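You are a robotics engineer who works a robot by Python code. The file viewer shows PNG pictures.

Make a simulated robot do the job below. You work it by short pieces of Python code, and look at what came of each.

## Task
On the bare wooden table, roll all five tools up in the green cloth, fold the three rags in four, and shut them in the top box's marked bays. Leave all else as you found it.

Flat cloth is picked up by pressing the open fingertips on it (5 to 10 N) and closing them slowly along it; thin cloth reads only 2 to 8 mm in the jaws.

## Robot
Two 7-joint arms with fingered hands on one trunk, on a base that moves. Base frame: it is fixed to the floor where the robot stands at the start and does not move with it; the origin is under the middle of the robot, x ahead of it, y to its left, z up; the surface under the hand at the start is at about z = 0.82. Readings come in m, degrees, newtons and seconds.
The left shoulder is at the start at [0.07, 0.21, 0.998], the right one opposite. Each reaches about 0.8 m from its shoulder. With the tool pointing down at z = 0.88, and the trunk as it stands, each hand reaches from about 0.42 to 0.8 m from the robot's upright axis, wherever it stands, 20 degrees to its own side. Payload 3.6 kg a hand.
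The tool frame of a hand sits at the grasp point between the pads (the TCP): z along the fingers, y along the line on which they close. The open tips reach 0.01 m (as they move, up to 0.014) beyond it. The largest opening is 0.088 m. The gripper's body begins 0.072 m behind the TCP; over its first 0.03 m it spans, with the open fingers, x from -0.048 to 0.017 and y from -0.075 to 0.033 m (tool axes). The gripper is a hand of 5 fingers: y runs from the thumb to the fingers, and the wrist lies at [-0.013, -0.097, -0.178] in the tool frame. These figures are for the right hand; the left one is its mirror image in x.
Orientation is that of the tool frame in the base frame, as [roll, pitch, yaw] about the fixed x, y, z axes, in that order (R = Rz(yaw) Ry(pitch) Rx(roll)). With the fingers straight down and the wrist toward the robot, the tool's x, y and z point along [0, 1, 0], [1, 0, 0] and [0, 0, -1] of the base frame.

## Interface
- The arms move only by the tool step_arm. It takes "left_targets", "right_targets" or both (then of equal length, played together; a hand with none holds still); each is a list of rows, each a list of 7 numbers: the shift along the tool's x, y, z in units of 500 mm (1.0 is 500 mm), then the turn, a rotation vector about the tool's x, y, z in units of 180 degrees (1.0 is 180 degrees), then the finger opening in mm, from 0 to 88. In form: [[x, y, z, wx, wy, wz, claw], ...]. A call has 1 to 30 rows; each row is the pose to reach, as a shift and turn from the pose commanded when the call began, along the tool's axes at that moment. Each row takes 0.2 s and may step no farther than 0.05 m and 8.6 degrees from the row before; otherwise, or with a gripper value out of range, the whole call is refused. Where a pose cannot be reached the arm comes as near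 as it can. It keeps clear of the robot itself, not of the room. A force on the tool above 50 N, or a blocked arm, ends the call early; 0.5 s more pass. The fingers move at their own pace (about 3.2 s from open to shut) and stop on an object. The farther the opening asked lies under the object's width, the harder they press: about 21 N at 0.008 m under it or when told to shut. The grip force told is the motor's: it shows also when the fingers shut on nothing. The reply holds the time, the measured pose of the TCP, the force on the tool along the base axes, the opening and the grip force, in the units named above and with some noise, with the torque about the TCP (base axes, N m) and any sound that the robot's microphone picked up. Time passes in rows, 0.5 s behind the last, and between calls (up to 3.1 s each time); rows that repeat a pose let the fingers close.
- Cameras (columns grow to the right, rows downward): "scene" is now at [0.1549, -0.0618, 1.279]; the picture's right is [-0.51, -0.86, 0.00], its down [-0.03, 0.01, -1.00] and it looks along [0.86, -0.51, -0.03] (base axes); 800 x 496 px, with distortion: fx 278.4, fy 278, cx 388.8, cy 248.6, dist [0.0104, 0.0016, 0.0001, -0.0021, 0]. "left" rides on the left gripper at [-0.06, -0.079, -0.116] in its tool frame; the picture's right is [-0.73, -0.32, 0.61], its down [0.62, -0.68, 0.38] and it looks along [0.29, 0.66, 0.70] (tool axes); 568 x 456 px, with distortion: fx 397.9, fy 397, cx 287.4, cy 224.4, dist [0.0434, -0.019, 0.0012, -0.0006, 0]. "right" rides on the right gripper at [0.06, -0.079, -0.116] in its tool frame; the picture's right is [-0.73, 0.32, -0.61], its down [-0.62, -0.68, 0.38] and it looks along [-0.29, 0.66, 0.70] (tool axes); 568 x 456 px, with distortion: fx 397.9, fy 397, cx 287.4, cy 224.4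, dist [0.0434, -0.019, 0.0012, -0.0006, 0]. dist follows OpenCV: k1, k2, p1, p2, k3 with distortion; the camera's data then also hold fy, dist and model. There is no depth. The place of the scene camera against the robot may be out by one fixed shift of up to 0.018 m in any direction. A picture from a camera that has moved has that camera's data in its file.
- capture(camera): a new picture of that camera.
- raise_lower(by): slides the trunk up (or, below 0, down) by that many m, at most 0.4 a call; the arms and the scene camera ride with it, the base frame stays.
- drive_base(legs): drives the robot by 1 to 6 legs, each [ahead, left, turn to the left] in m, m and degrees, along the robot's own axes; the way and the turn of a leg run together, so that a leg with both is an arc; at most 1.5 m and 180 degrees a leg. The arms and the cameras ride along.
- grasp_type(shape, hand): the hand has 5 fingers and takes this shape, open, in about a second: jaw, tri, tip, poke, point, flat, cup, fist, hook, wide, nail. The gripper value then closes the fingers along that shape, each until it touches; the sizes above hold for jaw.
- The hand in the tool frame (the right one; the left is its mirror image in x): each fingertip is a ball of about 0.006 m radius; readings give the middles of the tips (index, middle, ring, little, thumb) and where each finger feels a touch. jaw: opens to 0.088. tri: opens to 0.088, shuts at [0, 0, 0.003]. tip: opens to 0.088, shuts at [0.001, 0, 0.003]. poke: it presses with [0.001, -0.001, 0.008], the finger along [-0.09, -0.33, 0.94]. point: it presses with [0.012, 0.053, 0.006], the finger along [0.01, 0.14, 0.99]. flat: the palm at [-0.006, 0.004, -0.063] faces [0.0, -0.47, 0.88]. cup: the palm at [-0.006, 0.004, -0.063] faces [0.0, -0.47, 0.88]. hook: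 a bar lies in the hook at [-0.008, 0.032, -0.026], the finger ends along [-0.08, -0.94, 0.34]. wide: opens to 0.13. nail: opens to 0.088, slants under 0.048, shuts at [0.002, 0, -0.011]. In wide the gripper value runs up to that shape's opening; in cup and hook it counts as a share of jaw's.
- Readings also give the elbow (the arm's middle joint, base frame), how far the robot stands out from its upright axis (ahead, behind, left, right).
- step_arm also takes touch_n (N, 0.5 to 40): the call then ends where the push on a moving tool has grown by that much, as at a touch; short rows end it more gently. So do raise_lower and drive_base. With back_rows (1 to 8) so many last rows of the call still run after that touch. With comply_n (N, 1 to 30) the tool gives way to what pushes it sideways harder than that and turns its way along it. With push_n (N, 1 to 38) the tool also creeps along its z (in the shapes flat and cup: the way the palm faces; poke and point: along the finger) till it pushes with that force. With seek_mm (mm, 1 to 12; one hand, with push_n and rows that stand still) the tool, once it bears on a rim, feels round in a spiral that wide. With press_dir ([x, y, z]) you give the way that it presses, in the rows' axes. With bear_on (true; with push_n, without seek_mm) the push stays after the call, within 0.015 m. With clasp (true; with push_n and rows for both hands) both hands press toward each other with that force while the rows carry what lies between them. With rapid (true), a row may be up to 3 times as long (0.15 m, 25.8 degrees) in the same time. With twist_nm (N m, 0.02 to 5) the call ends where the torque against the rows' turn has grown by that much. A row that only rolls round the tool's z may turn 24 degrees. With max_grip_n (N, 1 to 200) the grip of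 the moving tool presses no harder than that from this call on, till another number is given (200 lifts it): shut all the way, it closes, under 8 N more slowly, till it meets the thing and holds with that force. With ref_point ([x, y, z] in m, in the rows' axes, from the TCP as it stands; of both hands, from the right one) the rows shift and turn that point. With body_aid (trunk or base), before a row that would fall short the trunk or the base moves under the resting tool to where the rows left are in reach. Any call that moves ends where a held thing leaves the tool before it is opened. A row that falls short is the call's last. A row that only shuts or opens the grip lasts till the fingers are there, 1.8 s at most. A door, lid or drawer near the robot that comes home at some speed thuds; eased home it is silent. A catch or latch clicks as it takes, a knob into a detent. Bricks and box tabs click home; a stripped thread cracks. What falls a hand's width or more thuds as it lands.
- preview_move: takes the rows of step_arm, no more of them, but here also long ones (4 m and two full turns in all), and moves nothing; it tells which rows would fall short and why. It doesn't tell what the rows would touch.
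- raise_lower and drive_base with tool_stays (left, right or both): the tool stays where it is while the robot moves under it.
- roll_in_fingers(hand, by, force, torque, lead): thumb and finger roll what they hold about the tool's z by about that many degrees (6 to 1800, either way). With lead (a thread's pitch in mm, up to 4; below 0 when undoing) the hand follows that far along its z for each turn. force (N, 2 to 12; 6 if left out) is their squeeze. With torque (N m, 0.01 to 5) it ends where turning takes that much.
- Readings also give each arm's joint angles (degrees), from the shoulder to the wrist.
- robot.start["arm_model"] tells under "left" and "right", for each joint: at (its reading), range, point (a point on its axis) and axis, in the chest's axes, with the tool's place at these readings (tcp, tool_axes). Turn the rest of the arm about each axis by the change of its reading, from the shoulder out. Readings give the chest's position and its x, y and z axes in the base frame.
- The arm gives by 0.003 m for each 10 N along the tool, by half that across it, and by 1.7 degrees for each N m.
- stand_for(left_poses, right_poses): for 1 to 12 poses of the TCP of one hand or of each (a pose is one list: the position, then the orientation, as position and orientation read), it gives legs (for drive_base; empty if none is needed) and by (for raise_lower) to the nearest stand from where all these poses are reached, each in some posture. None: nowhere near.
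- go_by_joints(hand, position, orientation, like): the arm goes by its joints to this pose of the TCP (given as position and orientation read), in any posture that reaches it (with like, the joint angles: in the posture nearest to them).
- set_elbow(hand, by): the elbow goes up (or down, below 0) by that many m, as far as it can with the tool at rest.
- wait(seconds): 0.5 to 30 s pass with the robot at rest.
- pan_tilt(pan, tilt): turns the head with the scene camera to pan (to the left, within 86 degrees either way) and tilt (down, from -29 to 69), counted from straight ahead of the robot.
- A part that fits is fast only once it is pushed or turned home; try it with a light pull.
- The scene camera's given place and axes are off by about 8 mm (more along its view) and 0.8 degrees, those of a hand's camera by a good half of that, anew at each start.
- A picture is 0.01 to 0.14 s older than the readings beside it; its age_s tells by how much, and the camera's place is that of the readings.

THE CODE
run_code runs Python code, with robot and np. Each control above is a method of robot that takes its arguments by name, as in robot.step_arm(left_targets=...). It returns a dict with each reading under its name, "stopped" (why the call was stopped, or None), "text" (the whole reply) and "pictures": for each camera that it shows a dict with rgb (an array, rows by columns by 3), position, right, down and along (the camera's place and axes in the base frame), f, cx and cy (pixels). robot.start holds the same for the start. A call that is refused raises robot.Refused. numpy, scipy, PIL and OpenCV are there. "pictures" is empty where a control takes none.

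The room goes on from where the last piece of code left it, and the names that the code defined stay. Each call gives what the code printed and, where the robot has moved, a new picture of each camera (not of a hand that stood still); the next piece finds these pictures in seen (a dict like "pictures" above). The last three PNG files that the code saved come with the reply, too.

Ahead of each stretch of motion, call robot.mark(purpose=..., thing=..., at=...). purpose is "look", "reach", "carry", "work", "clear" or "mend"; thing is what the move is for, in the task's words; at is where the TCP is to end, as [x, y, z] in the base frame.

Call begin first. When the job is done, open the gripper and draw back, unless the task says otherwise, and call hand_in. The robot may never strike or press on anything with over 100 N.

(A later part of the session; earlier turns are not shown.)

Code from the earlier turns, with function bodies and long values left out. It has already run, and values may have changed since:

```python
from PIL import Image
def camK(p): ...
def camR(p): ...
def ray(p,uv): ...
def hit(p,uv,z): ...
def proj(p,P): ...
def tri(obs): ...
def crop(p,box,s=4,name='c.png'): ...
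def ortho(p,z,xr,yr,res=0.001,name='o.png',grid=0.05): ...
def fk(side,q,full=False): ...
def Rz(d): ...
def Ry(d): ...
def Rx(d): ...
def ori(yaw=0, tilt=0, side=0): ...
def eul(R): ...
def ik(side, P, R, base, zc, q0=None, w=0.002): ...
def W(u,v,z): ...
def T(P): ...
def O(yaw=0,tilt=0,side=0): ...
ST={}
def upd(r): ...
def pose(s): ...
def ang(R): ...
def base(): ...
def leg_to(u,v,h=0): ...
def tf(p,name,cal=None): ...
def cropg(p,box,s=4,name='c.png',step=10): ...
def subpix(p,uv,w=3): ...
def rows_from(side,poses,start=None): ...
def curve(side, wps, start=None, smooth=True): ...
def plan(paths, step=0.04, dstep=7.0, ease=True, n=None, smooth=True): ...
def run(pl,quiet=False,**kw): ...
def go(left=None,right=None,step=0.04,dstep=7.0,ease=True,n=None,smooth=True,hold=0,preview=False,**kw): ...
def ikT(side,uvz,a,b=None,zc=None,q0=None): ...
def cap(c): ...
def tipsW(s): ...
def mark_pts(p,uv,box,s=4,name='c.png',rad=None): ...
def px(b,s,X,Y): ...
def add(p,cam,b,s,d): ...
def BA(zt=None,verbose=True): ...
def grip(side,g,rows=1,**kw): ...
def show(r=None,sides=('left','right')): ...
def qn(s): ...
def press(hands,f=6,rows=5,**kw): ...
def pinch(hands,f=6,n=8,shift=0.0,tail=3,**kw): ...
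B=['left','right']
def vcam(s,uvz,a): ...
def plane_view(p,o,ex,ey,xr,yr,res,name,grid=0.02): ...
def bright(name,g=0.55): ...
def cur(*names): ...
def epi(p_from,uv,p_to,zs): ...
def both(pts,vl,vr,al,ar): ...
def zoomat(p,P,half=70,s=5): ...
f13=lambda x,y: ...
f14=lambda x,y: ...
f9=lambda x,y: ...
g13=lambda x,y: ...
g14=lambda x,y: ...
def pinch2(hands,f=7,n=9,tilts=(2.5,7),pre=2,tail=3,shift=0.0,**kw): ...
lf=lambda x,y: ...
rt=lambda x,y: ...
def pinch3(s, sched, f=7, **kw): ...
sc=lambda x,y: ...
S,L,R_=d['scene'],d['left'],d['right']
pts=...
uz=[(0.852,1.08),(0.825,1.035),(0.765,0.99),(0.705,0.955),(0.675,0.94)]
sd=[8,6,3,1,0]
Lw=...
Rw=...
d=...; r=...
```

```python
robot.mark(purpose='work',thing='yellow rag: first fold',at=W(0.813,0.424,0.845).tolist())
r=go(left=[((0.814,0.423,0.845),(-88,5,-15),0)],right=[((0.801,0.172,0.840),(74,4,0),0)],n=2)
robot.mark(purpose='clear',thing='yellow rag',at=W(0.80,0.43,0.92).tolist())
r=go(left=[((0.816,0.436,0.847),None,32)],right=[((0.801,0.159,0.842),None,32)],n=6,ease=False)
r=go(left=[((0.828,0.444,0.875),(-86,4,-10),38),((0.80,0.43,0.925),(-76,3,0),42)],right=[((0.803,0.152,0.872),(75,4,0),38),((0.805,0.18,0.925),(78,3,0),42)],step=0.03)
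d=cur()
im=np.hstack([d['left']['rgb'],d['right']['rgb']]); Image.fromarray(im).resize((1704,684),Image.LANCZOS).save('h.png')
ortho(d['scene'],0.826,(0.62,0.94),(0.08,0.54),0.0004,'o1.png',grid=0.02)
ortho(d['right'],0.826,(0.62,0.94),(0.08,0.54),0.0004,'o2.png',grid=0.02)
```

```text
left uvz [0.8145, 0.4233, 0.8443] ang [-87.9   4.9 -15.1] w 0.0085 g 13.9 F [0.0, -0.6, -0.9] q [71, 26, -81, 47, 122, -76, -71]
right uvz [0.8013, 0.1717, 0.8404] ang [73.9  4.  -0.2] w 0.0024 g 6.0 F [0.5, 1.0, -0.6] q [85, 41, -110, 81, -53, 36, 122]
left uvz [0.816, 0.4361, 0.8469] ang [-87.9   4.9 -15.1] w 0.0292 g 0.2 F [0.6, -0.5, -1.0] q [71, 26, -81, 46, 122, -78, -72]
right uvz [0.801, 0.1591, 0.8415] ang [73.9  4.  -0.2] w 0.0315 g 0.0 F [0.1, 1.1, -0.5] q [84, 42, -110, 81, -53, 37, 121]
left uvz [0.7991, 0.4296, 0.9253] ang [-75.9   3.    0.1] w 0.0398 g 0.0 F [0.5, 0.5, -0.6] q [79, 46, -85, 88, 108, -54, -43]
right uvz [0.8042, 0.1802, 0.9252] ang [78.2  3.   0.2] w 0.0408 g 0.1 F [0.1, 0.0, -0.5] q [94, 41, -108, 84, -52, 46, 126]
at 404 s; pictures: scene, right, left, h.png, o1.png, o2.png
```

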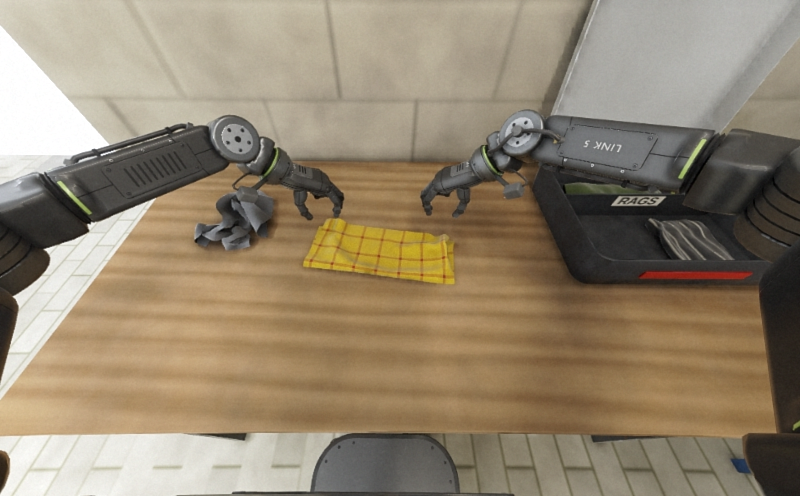

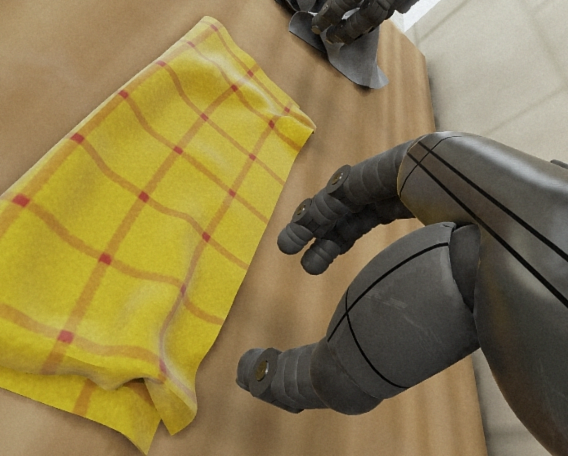

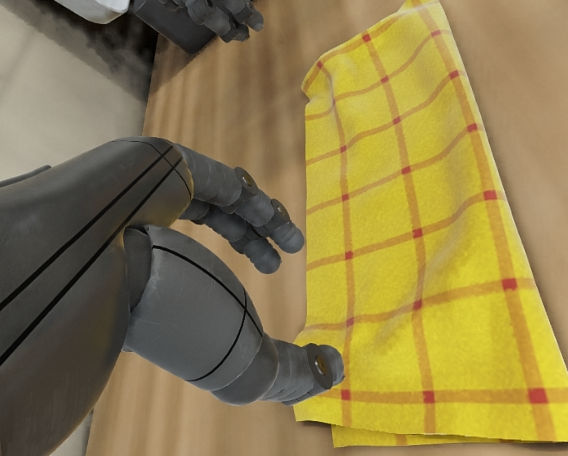

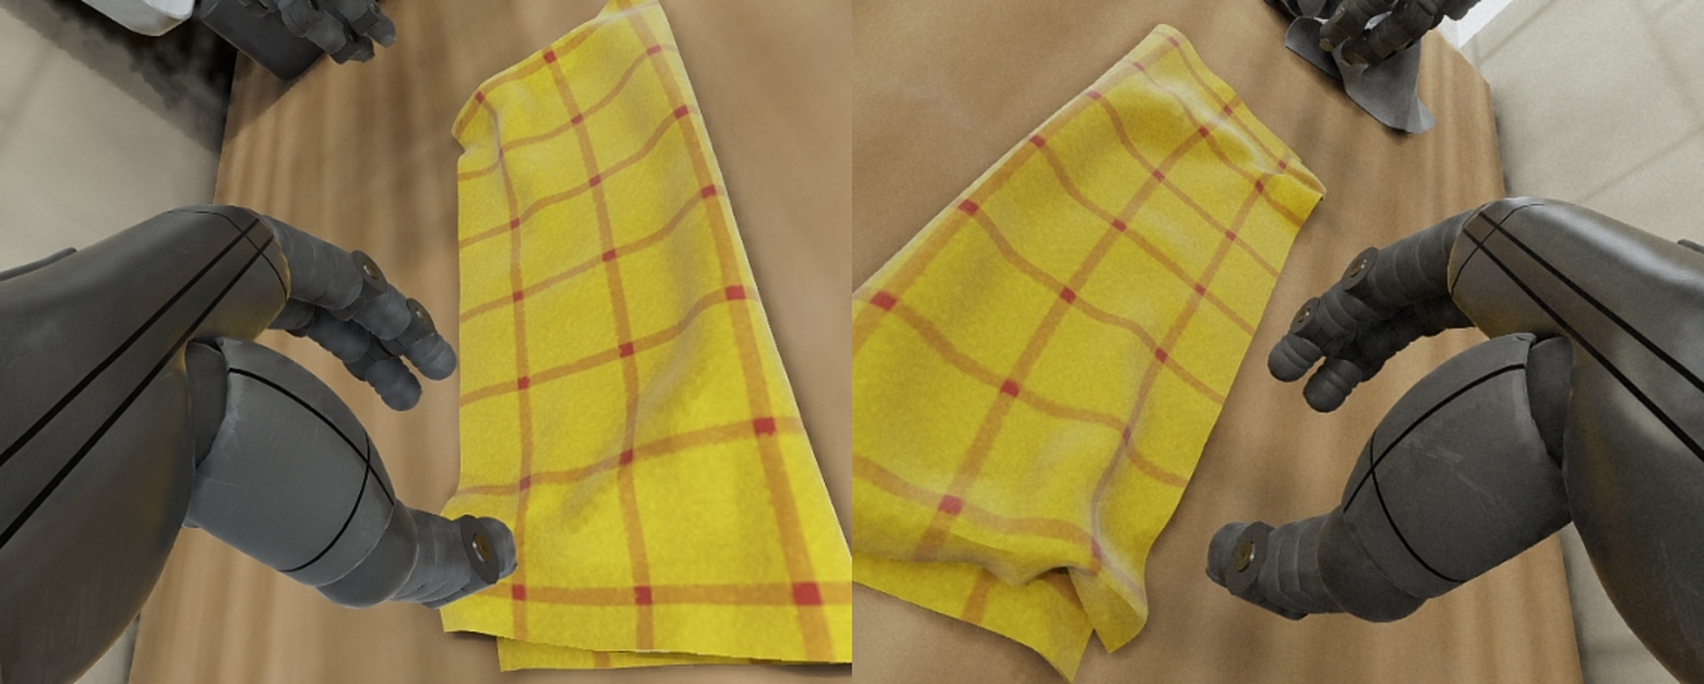

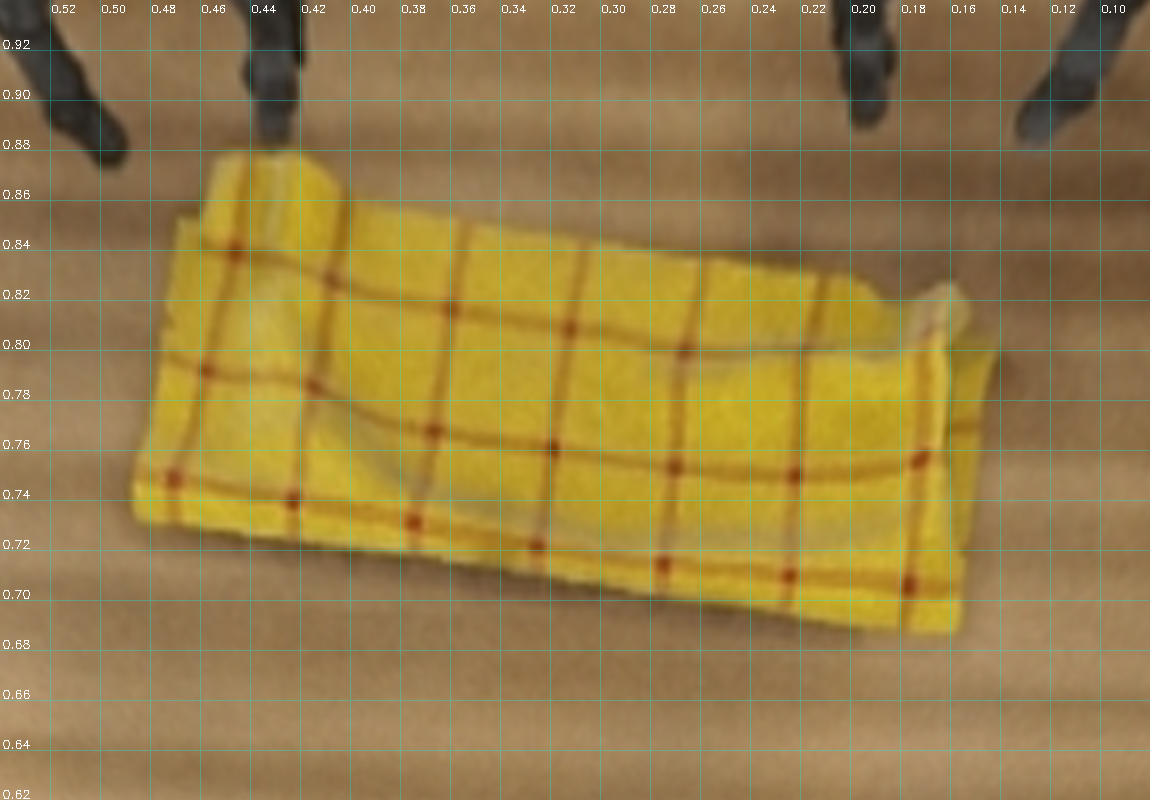

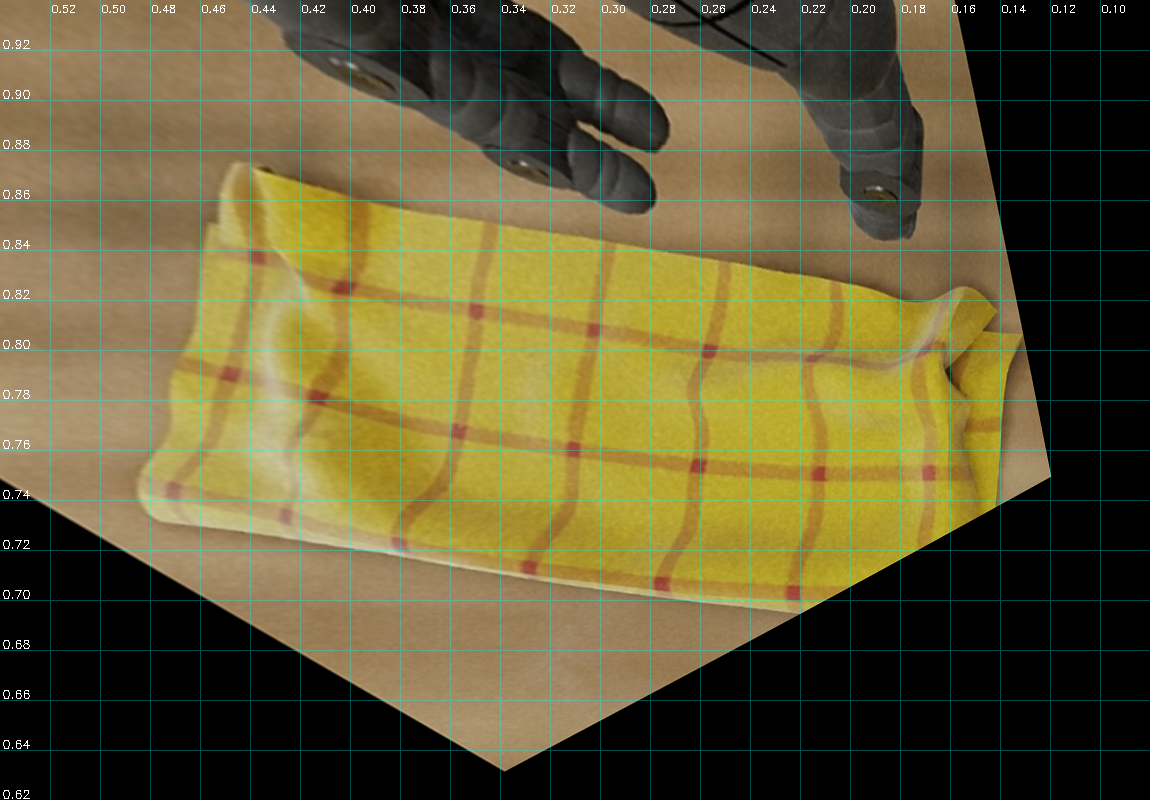

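```python
print('c1',tri([(d['left'],lf(518,296)),(d['right'],rt(1200,290))]),'c2',tri([(d['left'],lf(609,256)),(d['right'],rt(1119,226))]),'c3',tri([(d['left'],lf(709,191)),(d['right'],rt(1038,142))]))
Lw=[((0.745,0.345,0.89),(-88,1,0),44),((0.7235,0.319,0.837),(-94,1,0),44)]
Rw=[((0.818,0.275,0.885),(83,1,0),44),((0.819,0.306,0.835),(84,1,0),44)]
r=go(left=Lw,right=Rw,preview=True)
```

```text
c1 (array([0.813, 0.308, 0.821]), [[3.2, -0.9], [3.1, 0.9]]) c2 (array([0.764, 0.314, 0.823]), [[4.2, -1.9], [4.0, 1.7]]) c3 (array([0.717, 0.319, 0.835]), [[4.8, -2.9], [4.3, 2.8]])
6 rows; every row is in reach
left fingertips at the last pose, as now bent (base frame): [[0.686, 0.354, 0.833], [0.7, 0.355, 0.833], [0.714, 0.388, 0.883], [0.724, 0.39, 0.889], [0.692, 0.408, 0.833]]
right fingertips at the last pose, as now bent (base frame): [[0.784, 0.404, 0.832], [0.798, 0.403, 0.832], [0.811, 0.369, 0.881], [0.82, 0.369, 0.887], [0.79, 0.35, 0.832]]
at 404 s; pictures: scene
```

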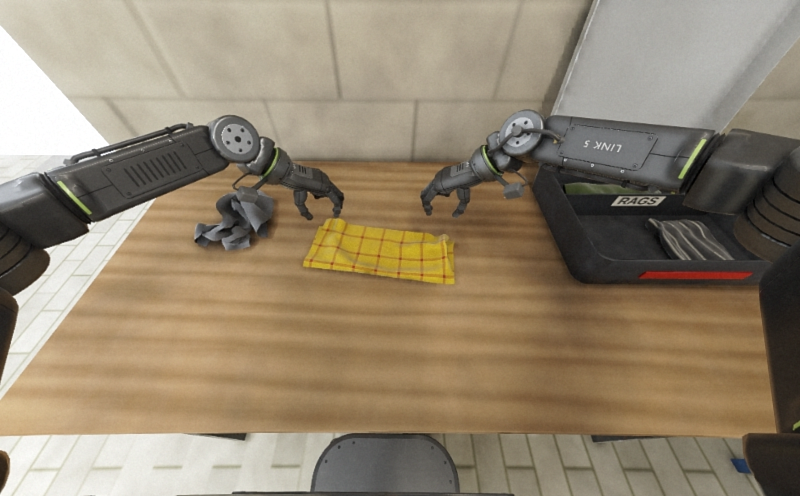

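```python
robot.mark(purpose='reach',thing='yellow rag, both ends of its centre line',at=W(0.819,0.306,0.832).tolist())
r=go(left=Lw,right=Rw)
r=press(B,7,4)
for s in B: print(np.round([T(x) for x in tipsW(s)],4)[[0,1,4]])
d=cur()
im=np.hstack([d['left']['rgb'],d['right']['rgb']]); Image.fromarray(im).resize((1704,684),Image.LANCZOS).save('h.png')
```

```text
left uvz [0.7229, 0.3198, 0.8377] ang [-94.    0.9  -0.2] w 0.0427 g 0.0 F [0.4, 0.0, 0.6] q [72, 33, -92, 91, 101, -49, -46]
right uvz [0.8199, 0.3061, 0.8351] ang [83.8  0.9  0. ] w 0.0427 g 0.1 F [0.3, 0.0, 0.2] q [83, 16, -108, 63, -53, 42, 123]
left uvz [0.7227, 0.3189, 0.8324] ang [-93.9   0.8  -0.1] w 0.0428 g 0.0 F [0.4, 0.2, 6.9] q [71, 32, -92, 90, 101, -49, -46]
right uvz [0.8198, 0.3065, 0.8307] ang [83.7  0.8 -0.2] w 0.0432 g 0.1 F [0.3, -0.1, 7.2] q [82, 16, -108, 62, -53, 42, 122]
   {'left_mean force': [0.36, 0.22, 2.23], 'right_mean force': [0.54, -0.13, 2.54]}
[[0.715 0.292 0.829]
 [0.728 0.291 0.828]
 [0.725 0.347 0.829]]
[[0.815 0.335 0.828]
 [0.83  0.333 0.827]
 [0.817 0.279 0.828]]
at 407 s; pictures: scene, right, left, h.png
```

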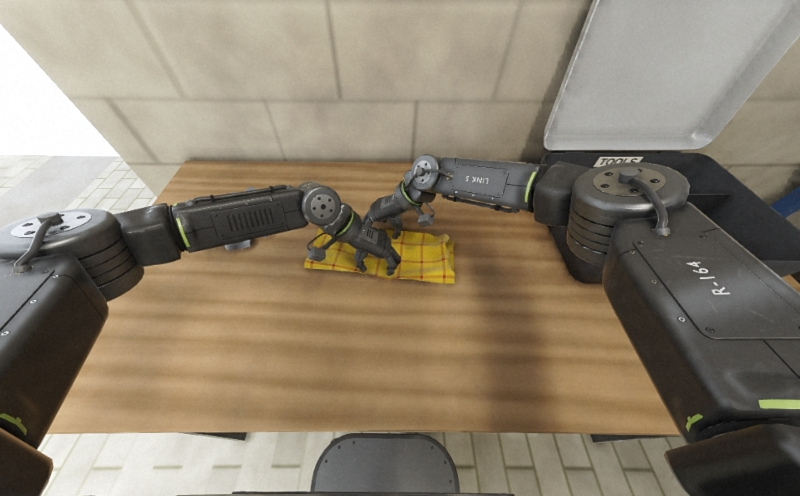

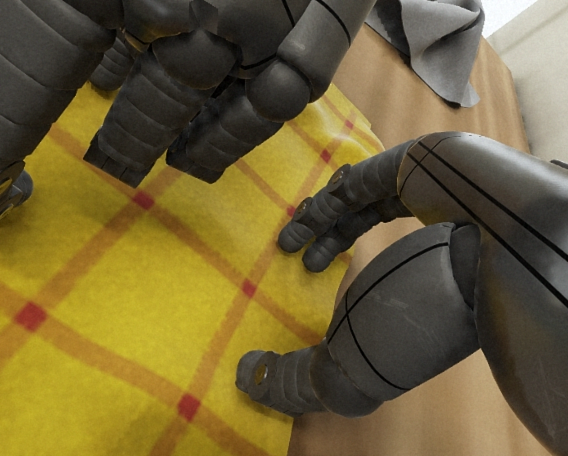

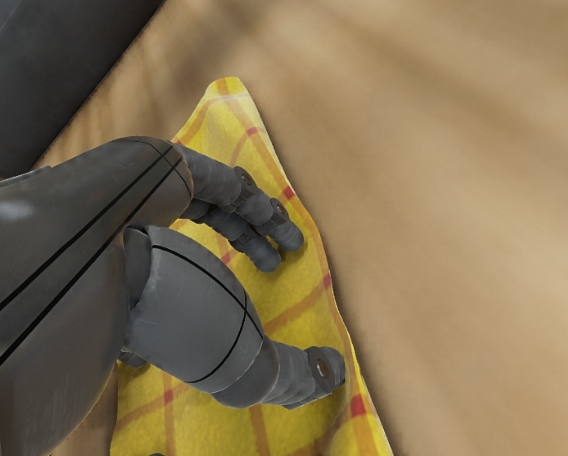

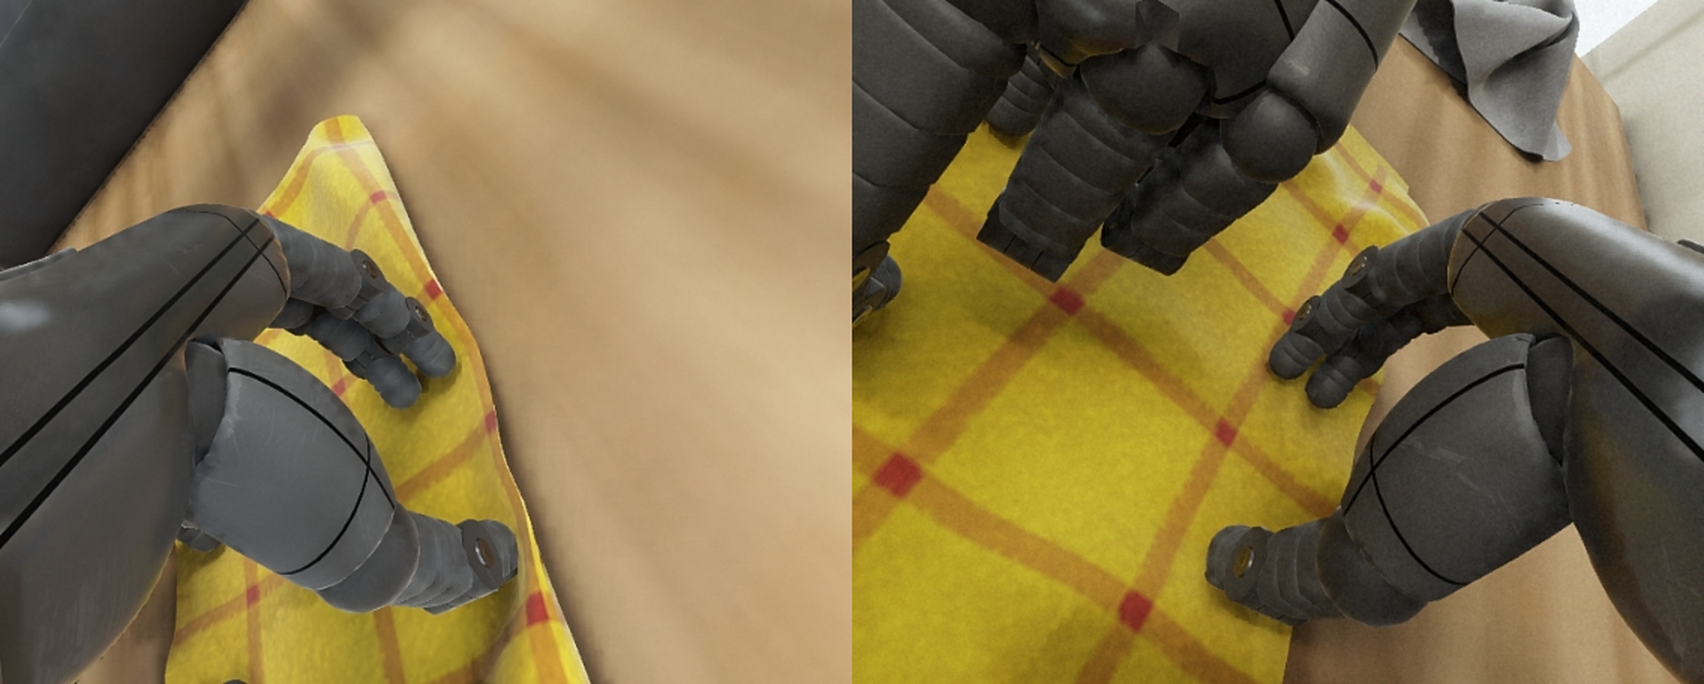

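```python
robot.mark(purpose='work',thing='yellow rag: pinch its centre line',at=W(0.82,0.306,0.83).tolist())
r=pinch(B,7,n=11,shift=0.0,max_grip_n=14)
if not r['stopped'] and min(ST['left_width'],ST['right_width'])>0.004:
    robot.mark(purpose='work',thing='yellow rag: second fold, lift the centre line',at=W(0.82,0.306,0.91).tolist())
    pl,pr=T(pose('left')[0]),T(pose('right')[0])
    r=go(left=[((pl[0],pl[1],0.91),None,0)],right=[((pr[0],pr[1],0.91),None,0)],step=0.02)
d=cur()
im=np.hstack([d['left']['rgb'],d['right']['rgb']]); Image.fromarray(im).resize((1704,684),Image.LANCZOS).save('h.png')
crop(d['scene'],(280,170,480,310),6,'c.png')
```

```text
left uvz [0.7232, 0.3185, 0.83] ang [-93.9   1.1  -0.1] w 0.0073 g 14.5 F [1.7, -1.5, 5.5] q [71, 32, -92, 90, 101, -49, -47]
right uvz [0.8195, 0.3066, 0.8294] ang [83.7  1.1  0. ] w 0.0099 g 13.9 F [-0.8, 1.6, 7.8] q [82, 16, -108, 62, -53, 42, 122]
   {'left_mean force': [0.77, -1.13, 6.67], 'right_mean force': [0.05, 0.97, 6.79]}
left uvz [0.7235, 0.3188, 0.9062] ang [-93.9   0.9  -0.2] w 0.0071 g 13.9 F [0.1, 0.5, -0.3] q [78, 35, -89, 96, 103, -54, -40]
right uvz [0.8197, 0.3059, 0.9062] ang [83.8  0.9  0. ] w 0.0068 g 14.0 F [0.1, 0.2, -0.8] q [91, 19, -108, 70, -53, 45, 129]
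at 415 s; pictures: scene, right, left, h.png, c.png
```

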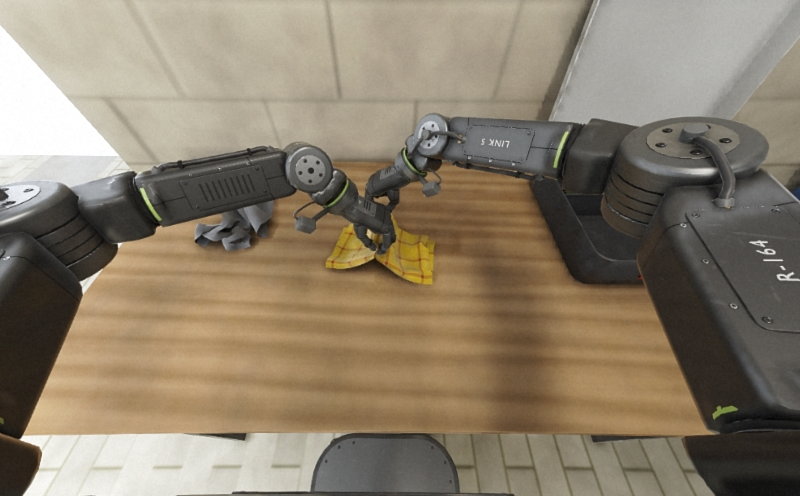

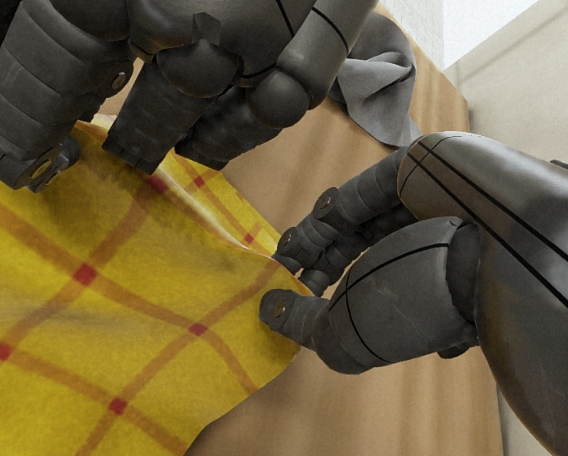

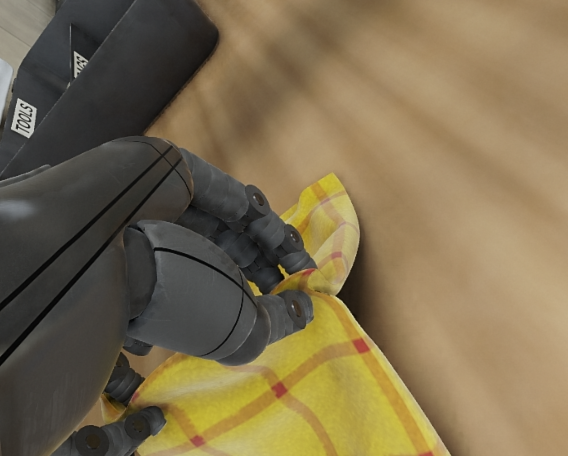

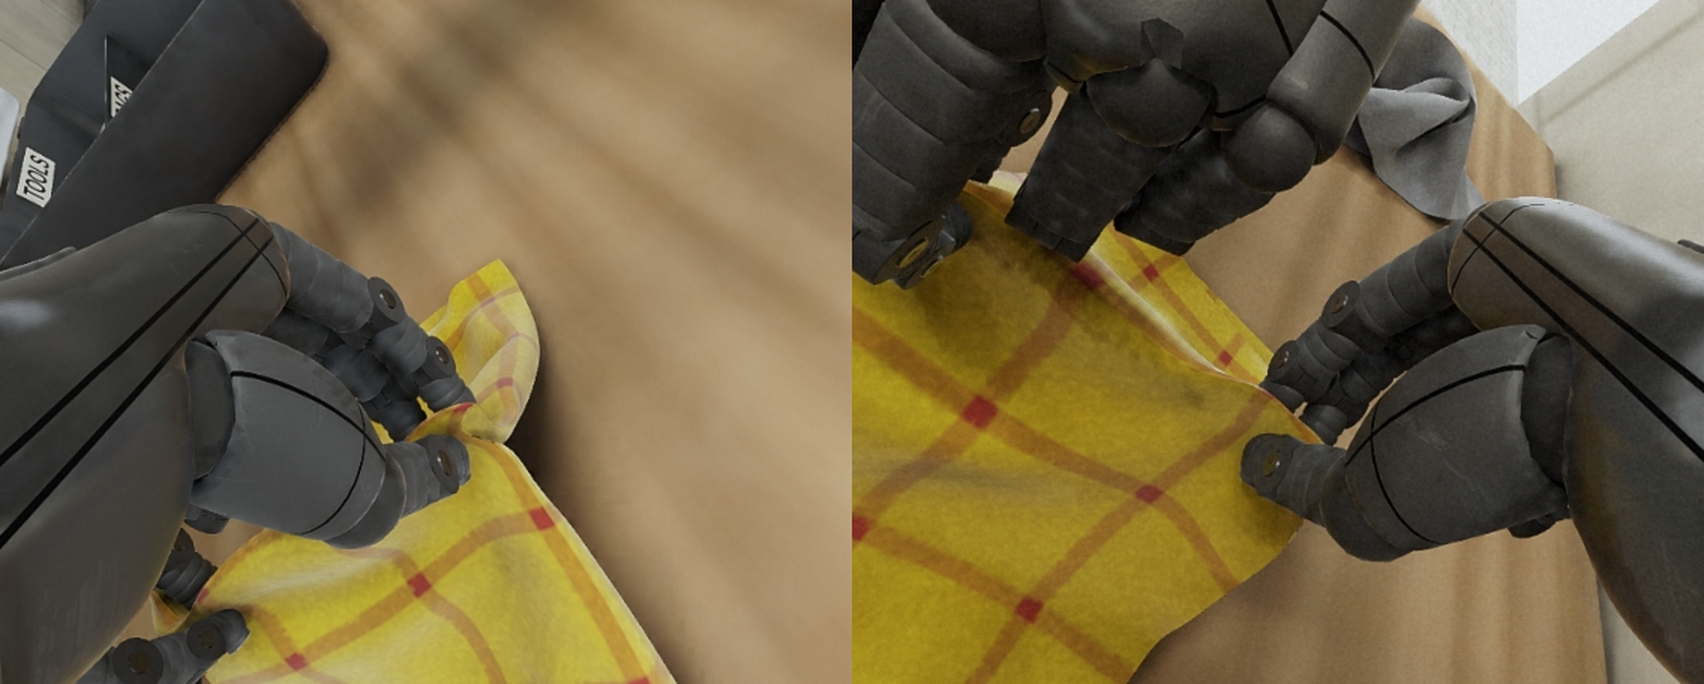

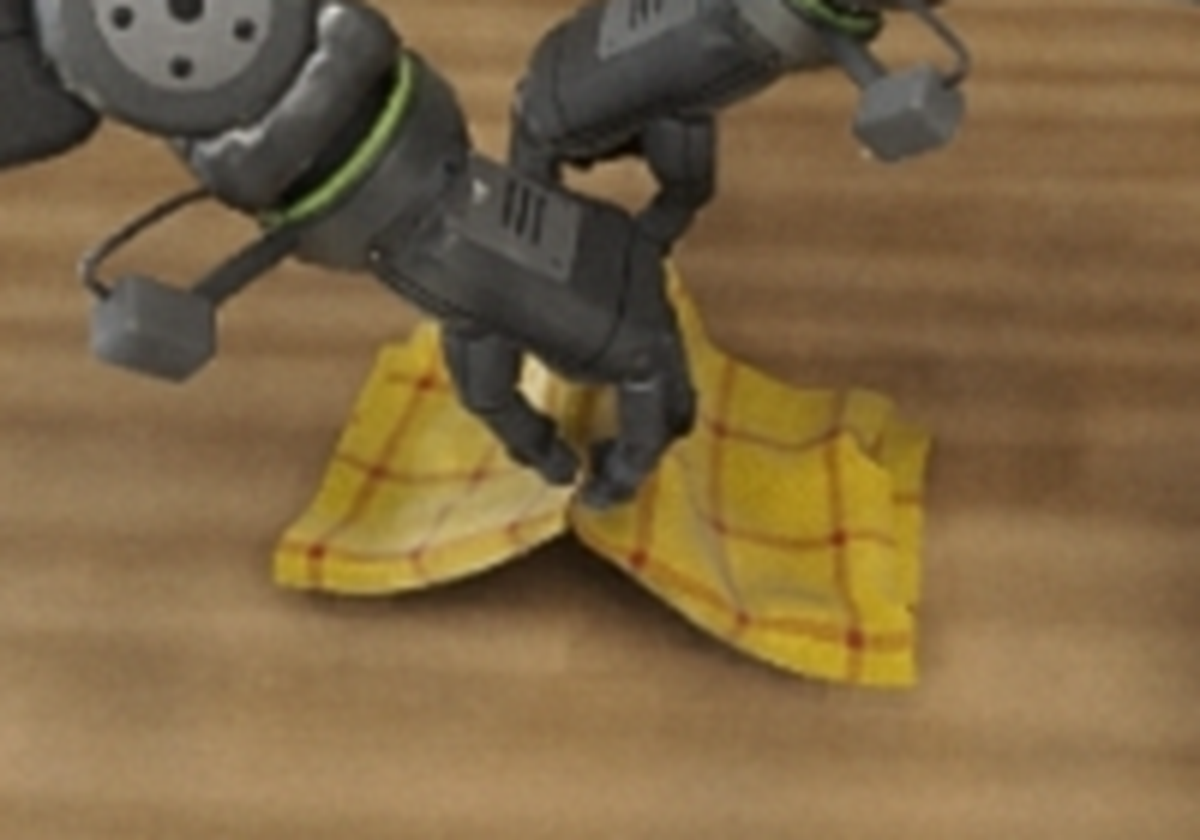

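```python
Lw=[((0.726,0.314,1.0),(-90,1,0),0),((0.730,0.30,1.105),(-86,1,0),0)]
Rw=[((0.823,0.308,1.0),(87,1,0),0),((0.8275,0.30,1.105),(90,1,0),0)]
r=go(left=Lw,right=Rw,step=0.028,preview=True)
if 'every row is in reach' in r['text']:
    robot.mark(purpose='carry',thing='yellow rag, folded in four',at=W(0.8275,0.30,1.105).tolist())
    r=go(left=Lw,right=Rw,step=0.028)
    d=cur()
    im=np.hstack([d['left']['rgb'],d['right']['rgb']]); Image.fromarray(im).resize((1704,684),Image.LANCZOS).save('h.png')
    crop(d['scene'],(290,90,490,270),5,'c.png')
```

```text
9 rows; every row is in reach
left fingertips at the last pose, as now bent (base frame): [[0.695, 0.353, 1.103], [0.708, 0.355, 1.103], [0.72, 0.371, 1.159], [0.73, 0.374, 1.164], [0.701, 0.366, 1.104]]
right fingertips at the last pose, as now bent (base frame): [[0.789, 0.379, 1.103], [0.803, 0.38, 1.104], [0.818, 0.368, 1.161], [0.828, 0.368, 1.165], [0.795, 0.366, 1.104]]
left uvz [0.729, 0.3005, 1.1053] ang [-86.2   0.9   0. ] w 0.0071 g 14.3 F [0.3, 0.0, -0.5] q [99, 32, -80, 95, 112, -68, -22]
right uvz [0.8262, 0.3004, 1.1059] ang [90.   1.  -0.3] w 0.0066 g 14.3 F [0.1, -0.2, -0.9] q [108, 17, -99, 60, -45, 69, 128]
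at 419 s; pictures: scene, right, left, h.png, c.png
```

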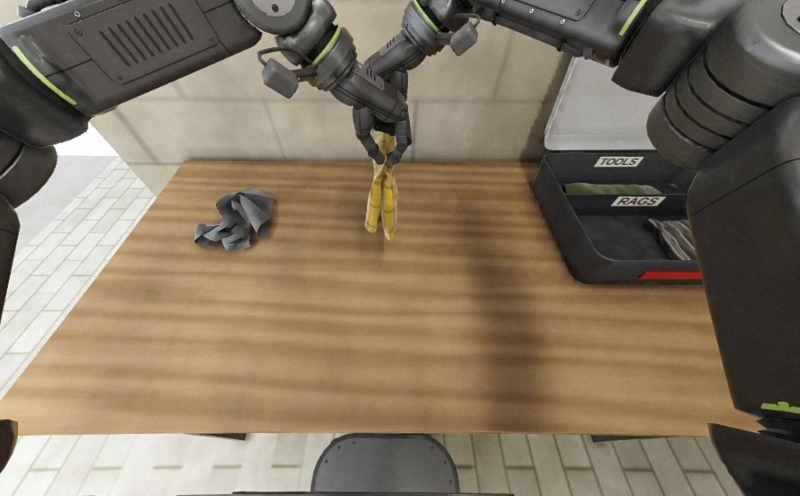

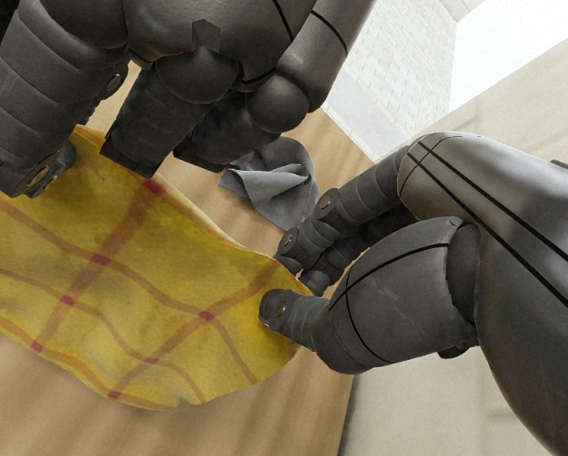

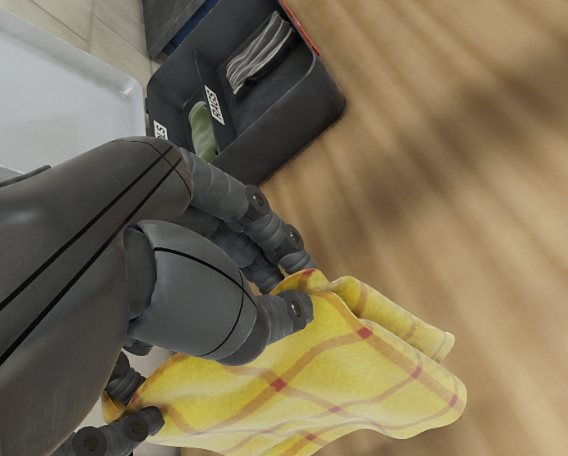

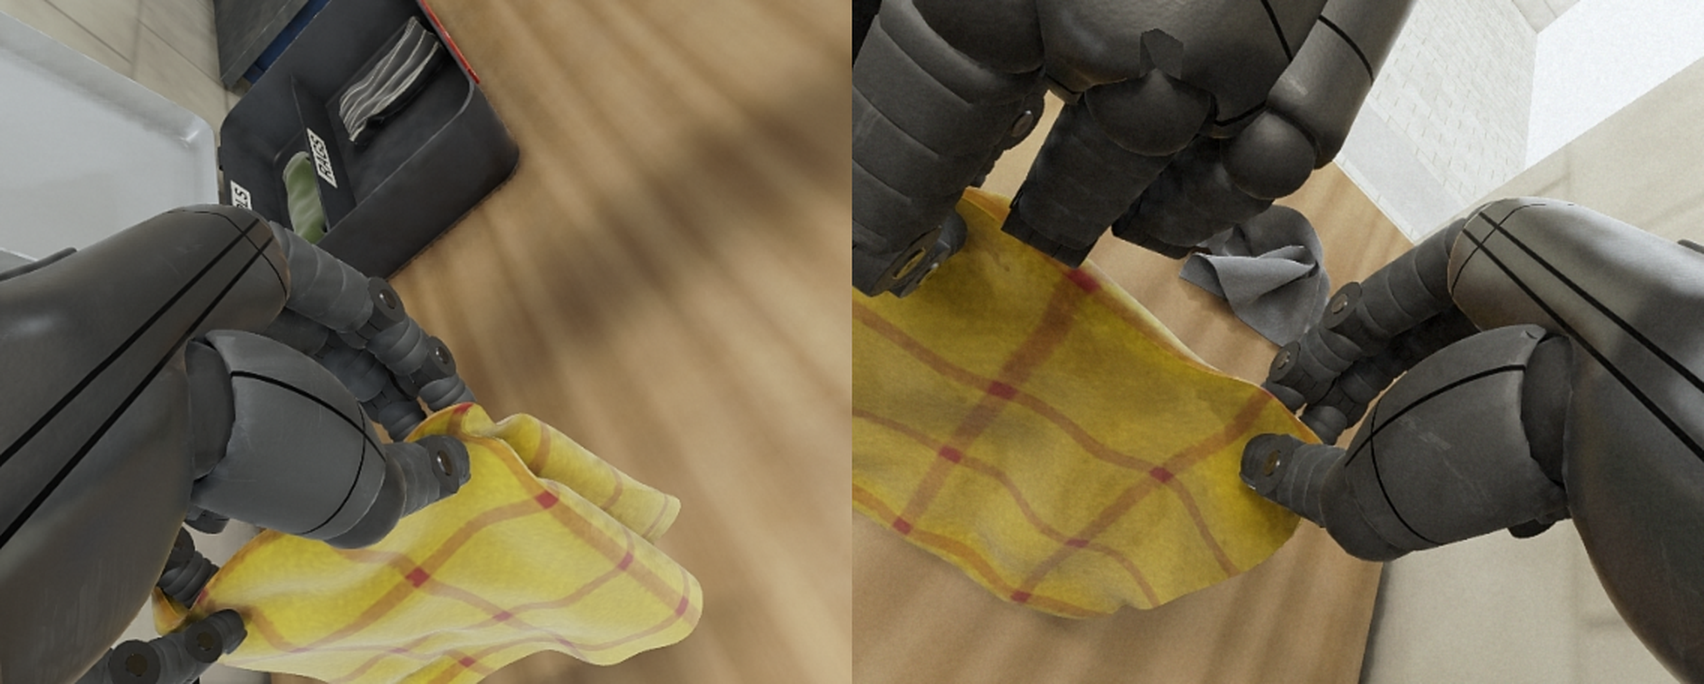

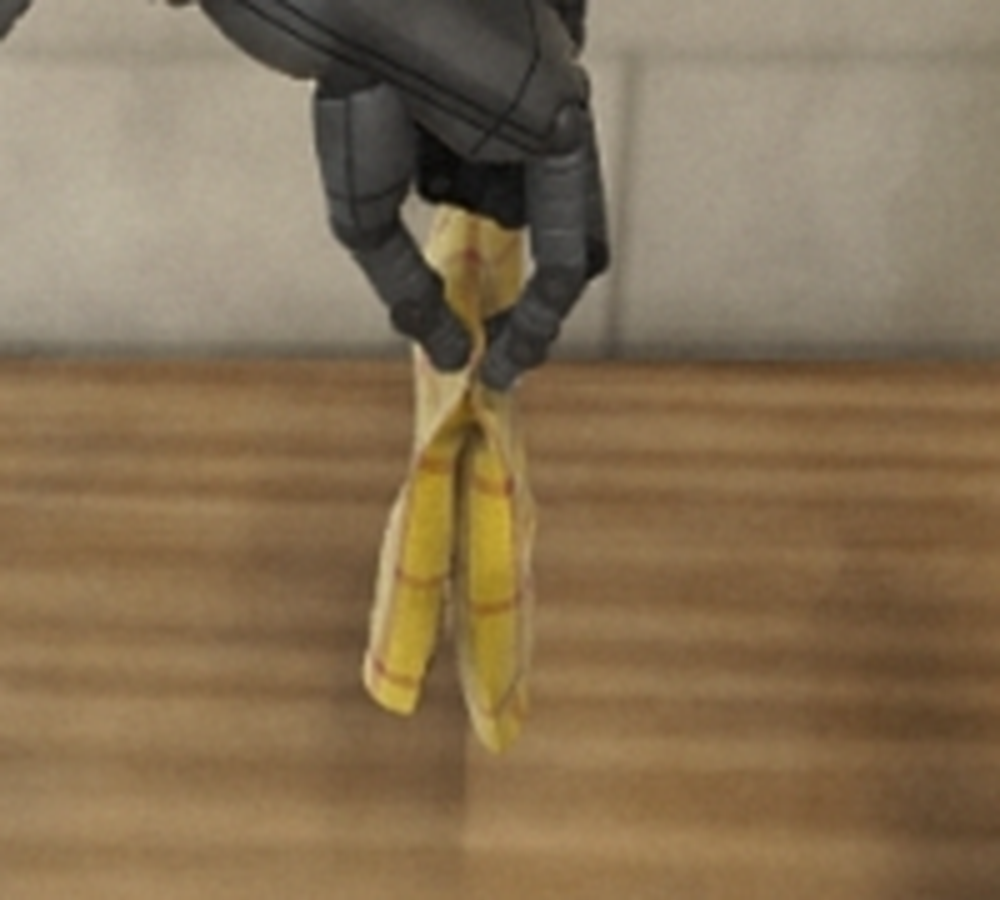

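```python
sc=lambda x,y:(290+x/5-.5,90+y/5-.5)
X1=tri([(d['scene'],sc(497,750)),(d['left'],lf(678,505))]); X2=tri([(d['scene'],sc(390,710)),(d['left'],lf(695,632))]); print(X1,X2)
dd=ray(d['right'],[rt(1080,618),rt(1150,605),rt(900,545)]); o=np.array(d['right']['position']); print(np.round(o+dd*((0.292-o[1])/dd[:,1])[:,None],3))
if min(X1[0][2],X2[0][2])>0.935:
    lg=leg_to(0.24,-0.15); print(lg)
    robot.mark(purpose='carry',thing='yellow rag to the RAGS bay',at=W(0.825,-0.15,1.105).tolist())
    r=upd(robot.drive_base(legs=[lg])); show(r); print(base())
    d=cur()
    im=np.hstack([d['left']['rgb'],d['right']['rgb']]); Image.fromarray(im).resize((1704,684),Image.LANCZOS).save('h.png')
    ortho(d['scene'],0.828,(0.6,1.0),(-0.56,-0.05),0.0005,'o1.png')
```

```text
(array([0.714, 0.292, 0.945]), [[1.9, -1.2], [5.9, 4.1]]) (array([0.736, 0.334, 0.94 ]), [[0.9, -0.4], [2.7, 2.5]])
[[0.867 0.292 0.898]
 [0.868 0.292 0.97 ]
 [0.781 0.292 0.844]]
[-0.0036803148599325528, -0.4510459044679468, 0.20000000000000018]
left uvz [0.7226, -0.1493, 1.1053] ang [-86.3   1.    0. ] w 0.0071 g 14.1 F [-0.1, 0.0, 0.2] q [99, 32, -80, 95, 112, -68, -22]
right uvz [0.8198, -0.1497, 1.1059] ang [89.9  0.8 -0.4] w 0.0066 g 14.1 F [0.5, -0.1, -0.3] q [108, 17, -99, 60, -45, 69, 128]
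[ 0.238 -0.15  -0.2  ]
at 424 s; pictures: scene, right, left, h.png, o1.png
```

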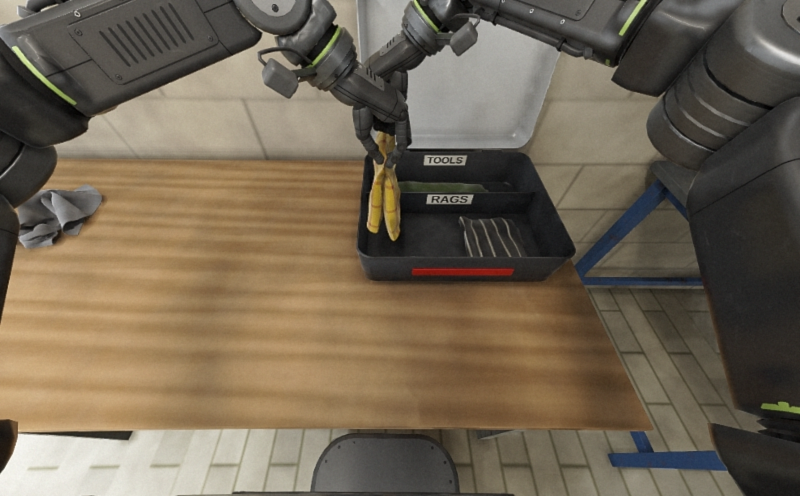

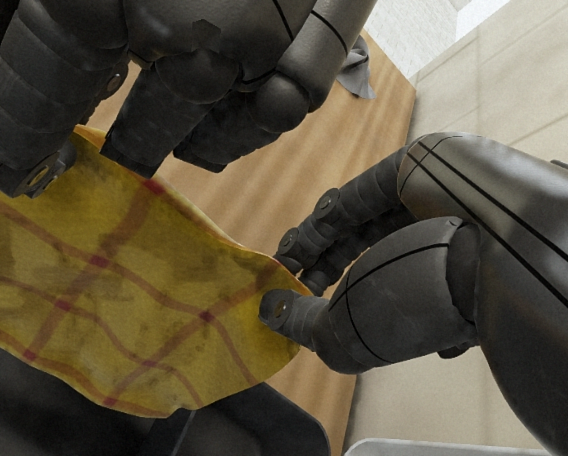

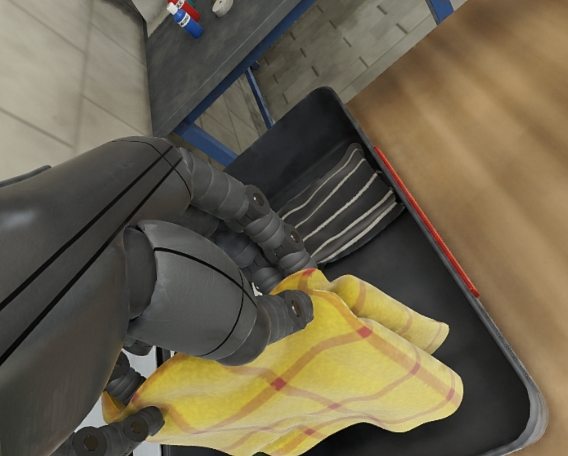

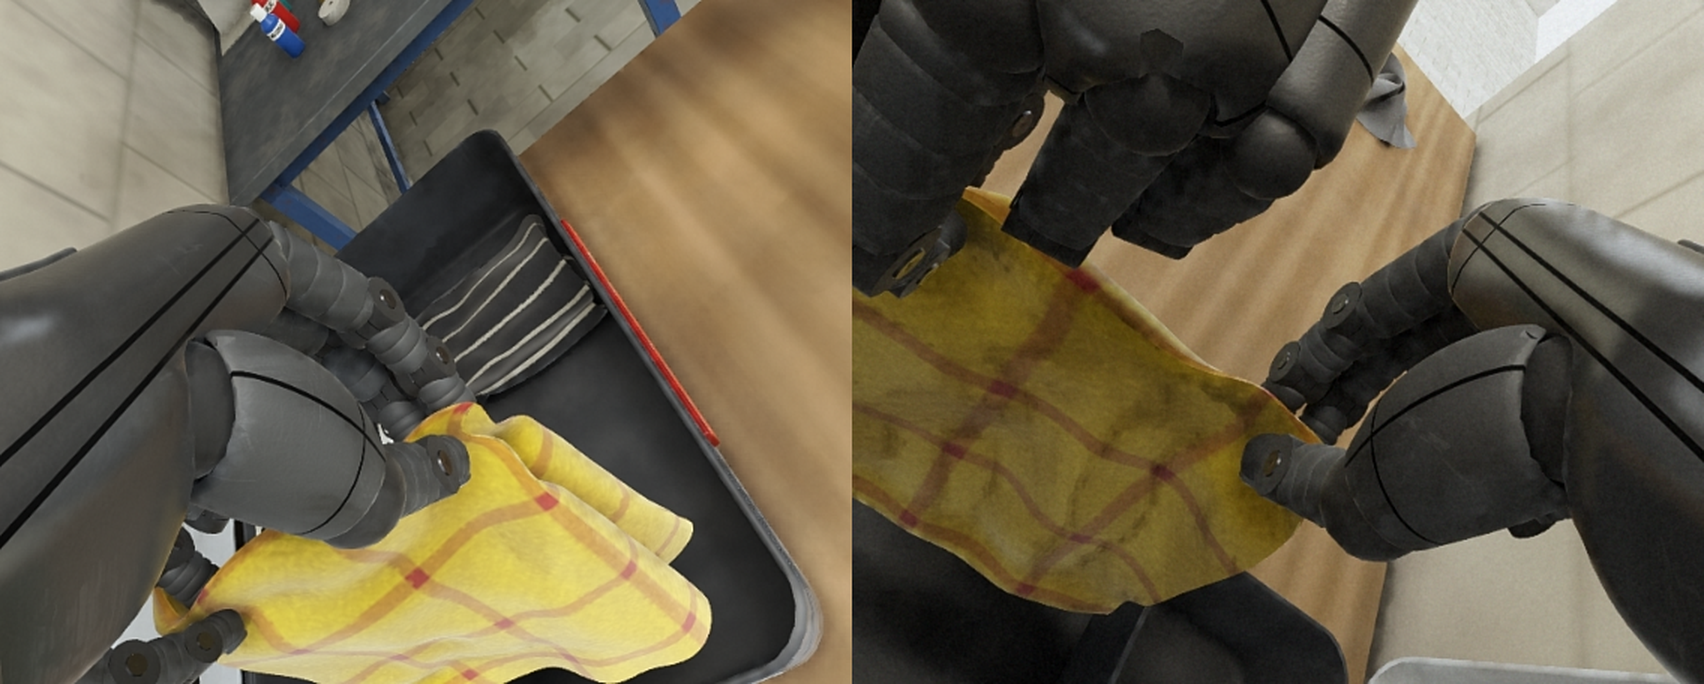

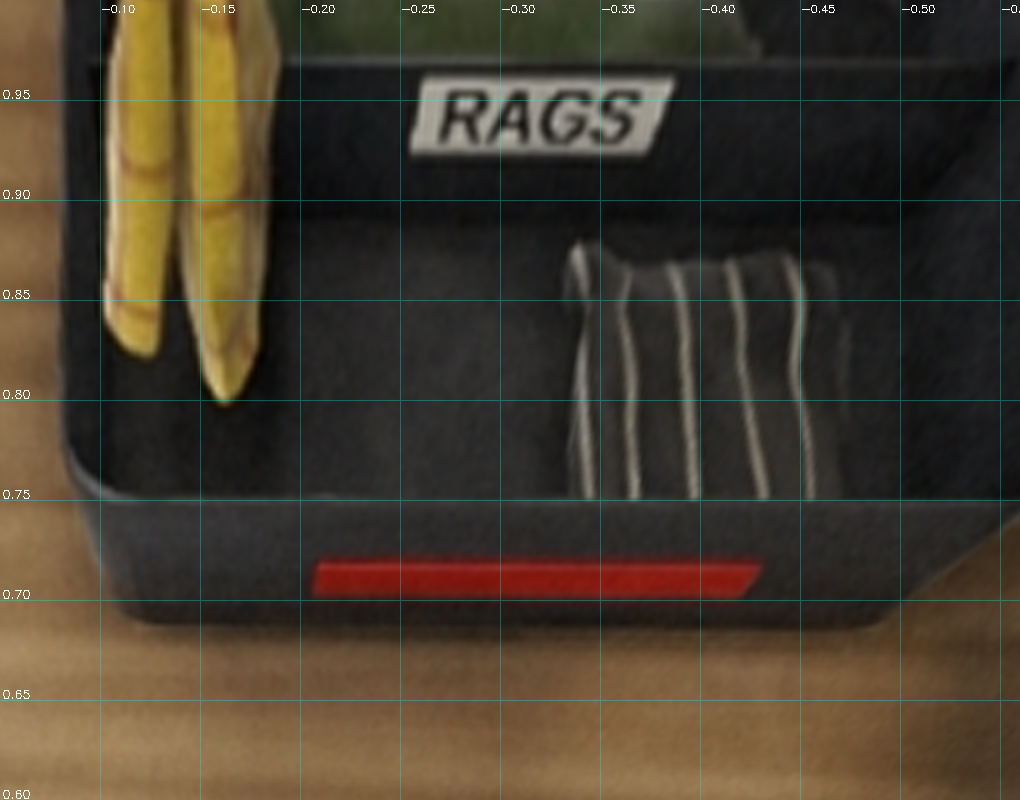

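```python
vz=[(-0.148,1.04),(-0.143,1.002),(-0.170,0.980),(-0.215,0.948),(-0.26,0.90),(-0.288,0.853)]
Lw=[((0.7335,v,z),(-86,1,0),0) for v,z in vz]
Rw=[((0.831,v,z),(90,1,0),0) for v,z in vz]
r=go(left=Lw,right=Rw,step=0.026,preview=True)
if 'every row is in reach' in r['text']:
    robot.mark(purpose='carry',thing='yellow rag: lay it in the RAGS bay',at=W(0.831,-0.288,0.853).tolist())
    r=go(left=Lw,right=Rw,step=0.026)
    d=cur()
    im=np.hstack([d['left']['rgb'],d['right']['rgb']]); Image.fromarray(im).resize((1704,684),Image.LANCZOS).save('h.png')
    crop(d['scene'],(340,130,580,290),5,'c.png')
```

```text
14 rows; every row is in reach
left fingertips at the last pose, as now bent (base frame): [[0.75, -0.234, 0.851], [0.764, -0.232, 0.851], [0.776, -0.216, 0.906], [0.786, -0.213, 0.911], [0.757, -0.221, 0.851]]
right fingertips at the last pose, as now bent (base frame): [[0.845, -0.207, 0.85], [0.859, -0.208, 0.851], [0.874, -0.219, 0.907], [0.884, -0.219, 0.911], [0.851, -0.221, 0.851]]
left uvz [0.7338, -0.2891, 0.8526] ang [-86.2   0.8   0. ] w 0.0071 g 13.4 F [0.4, 0.1, 0.0] q [76, 7, -95, 74, 93, -44, -25]
right uvz [0.8304, -0.2893, 0.8524] ang [89.9  1.  -0.1] w 0.0066 g 13.4 F [0.4, 0.2, 0.1] q [82, 30, -102, 58, -49, 59, 101]
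at 431 s; pictures: scene, right, left, h.png, c.png
```

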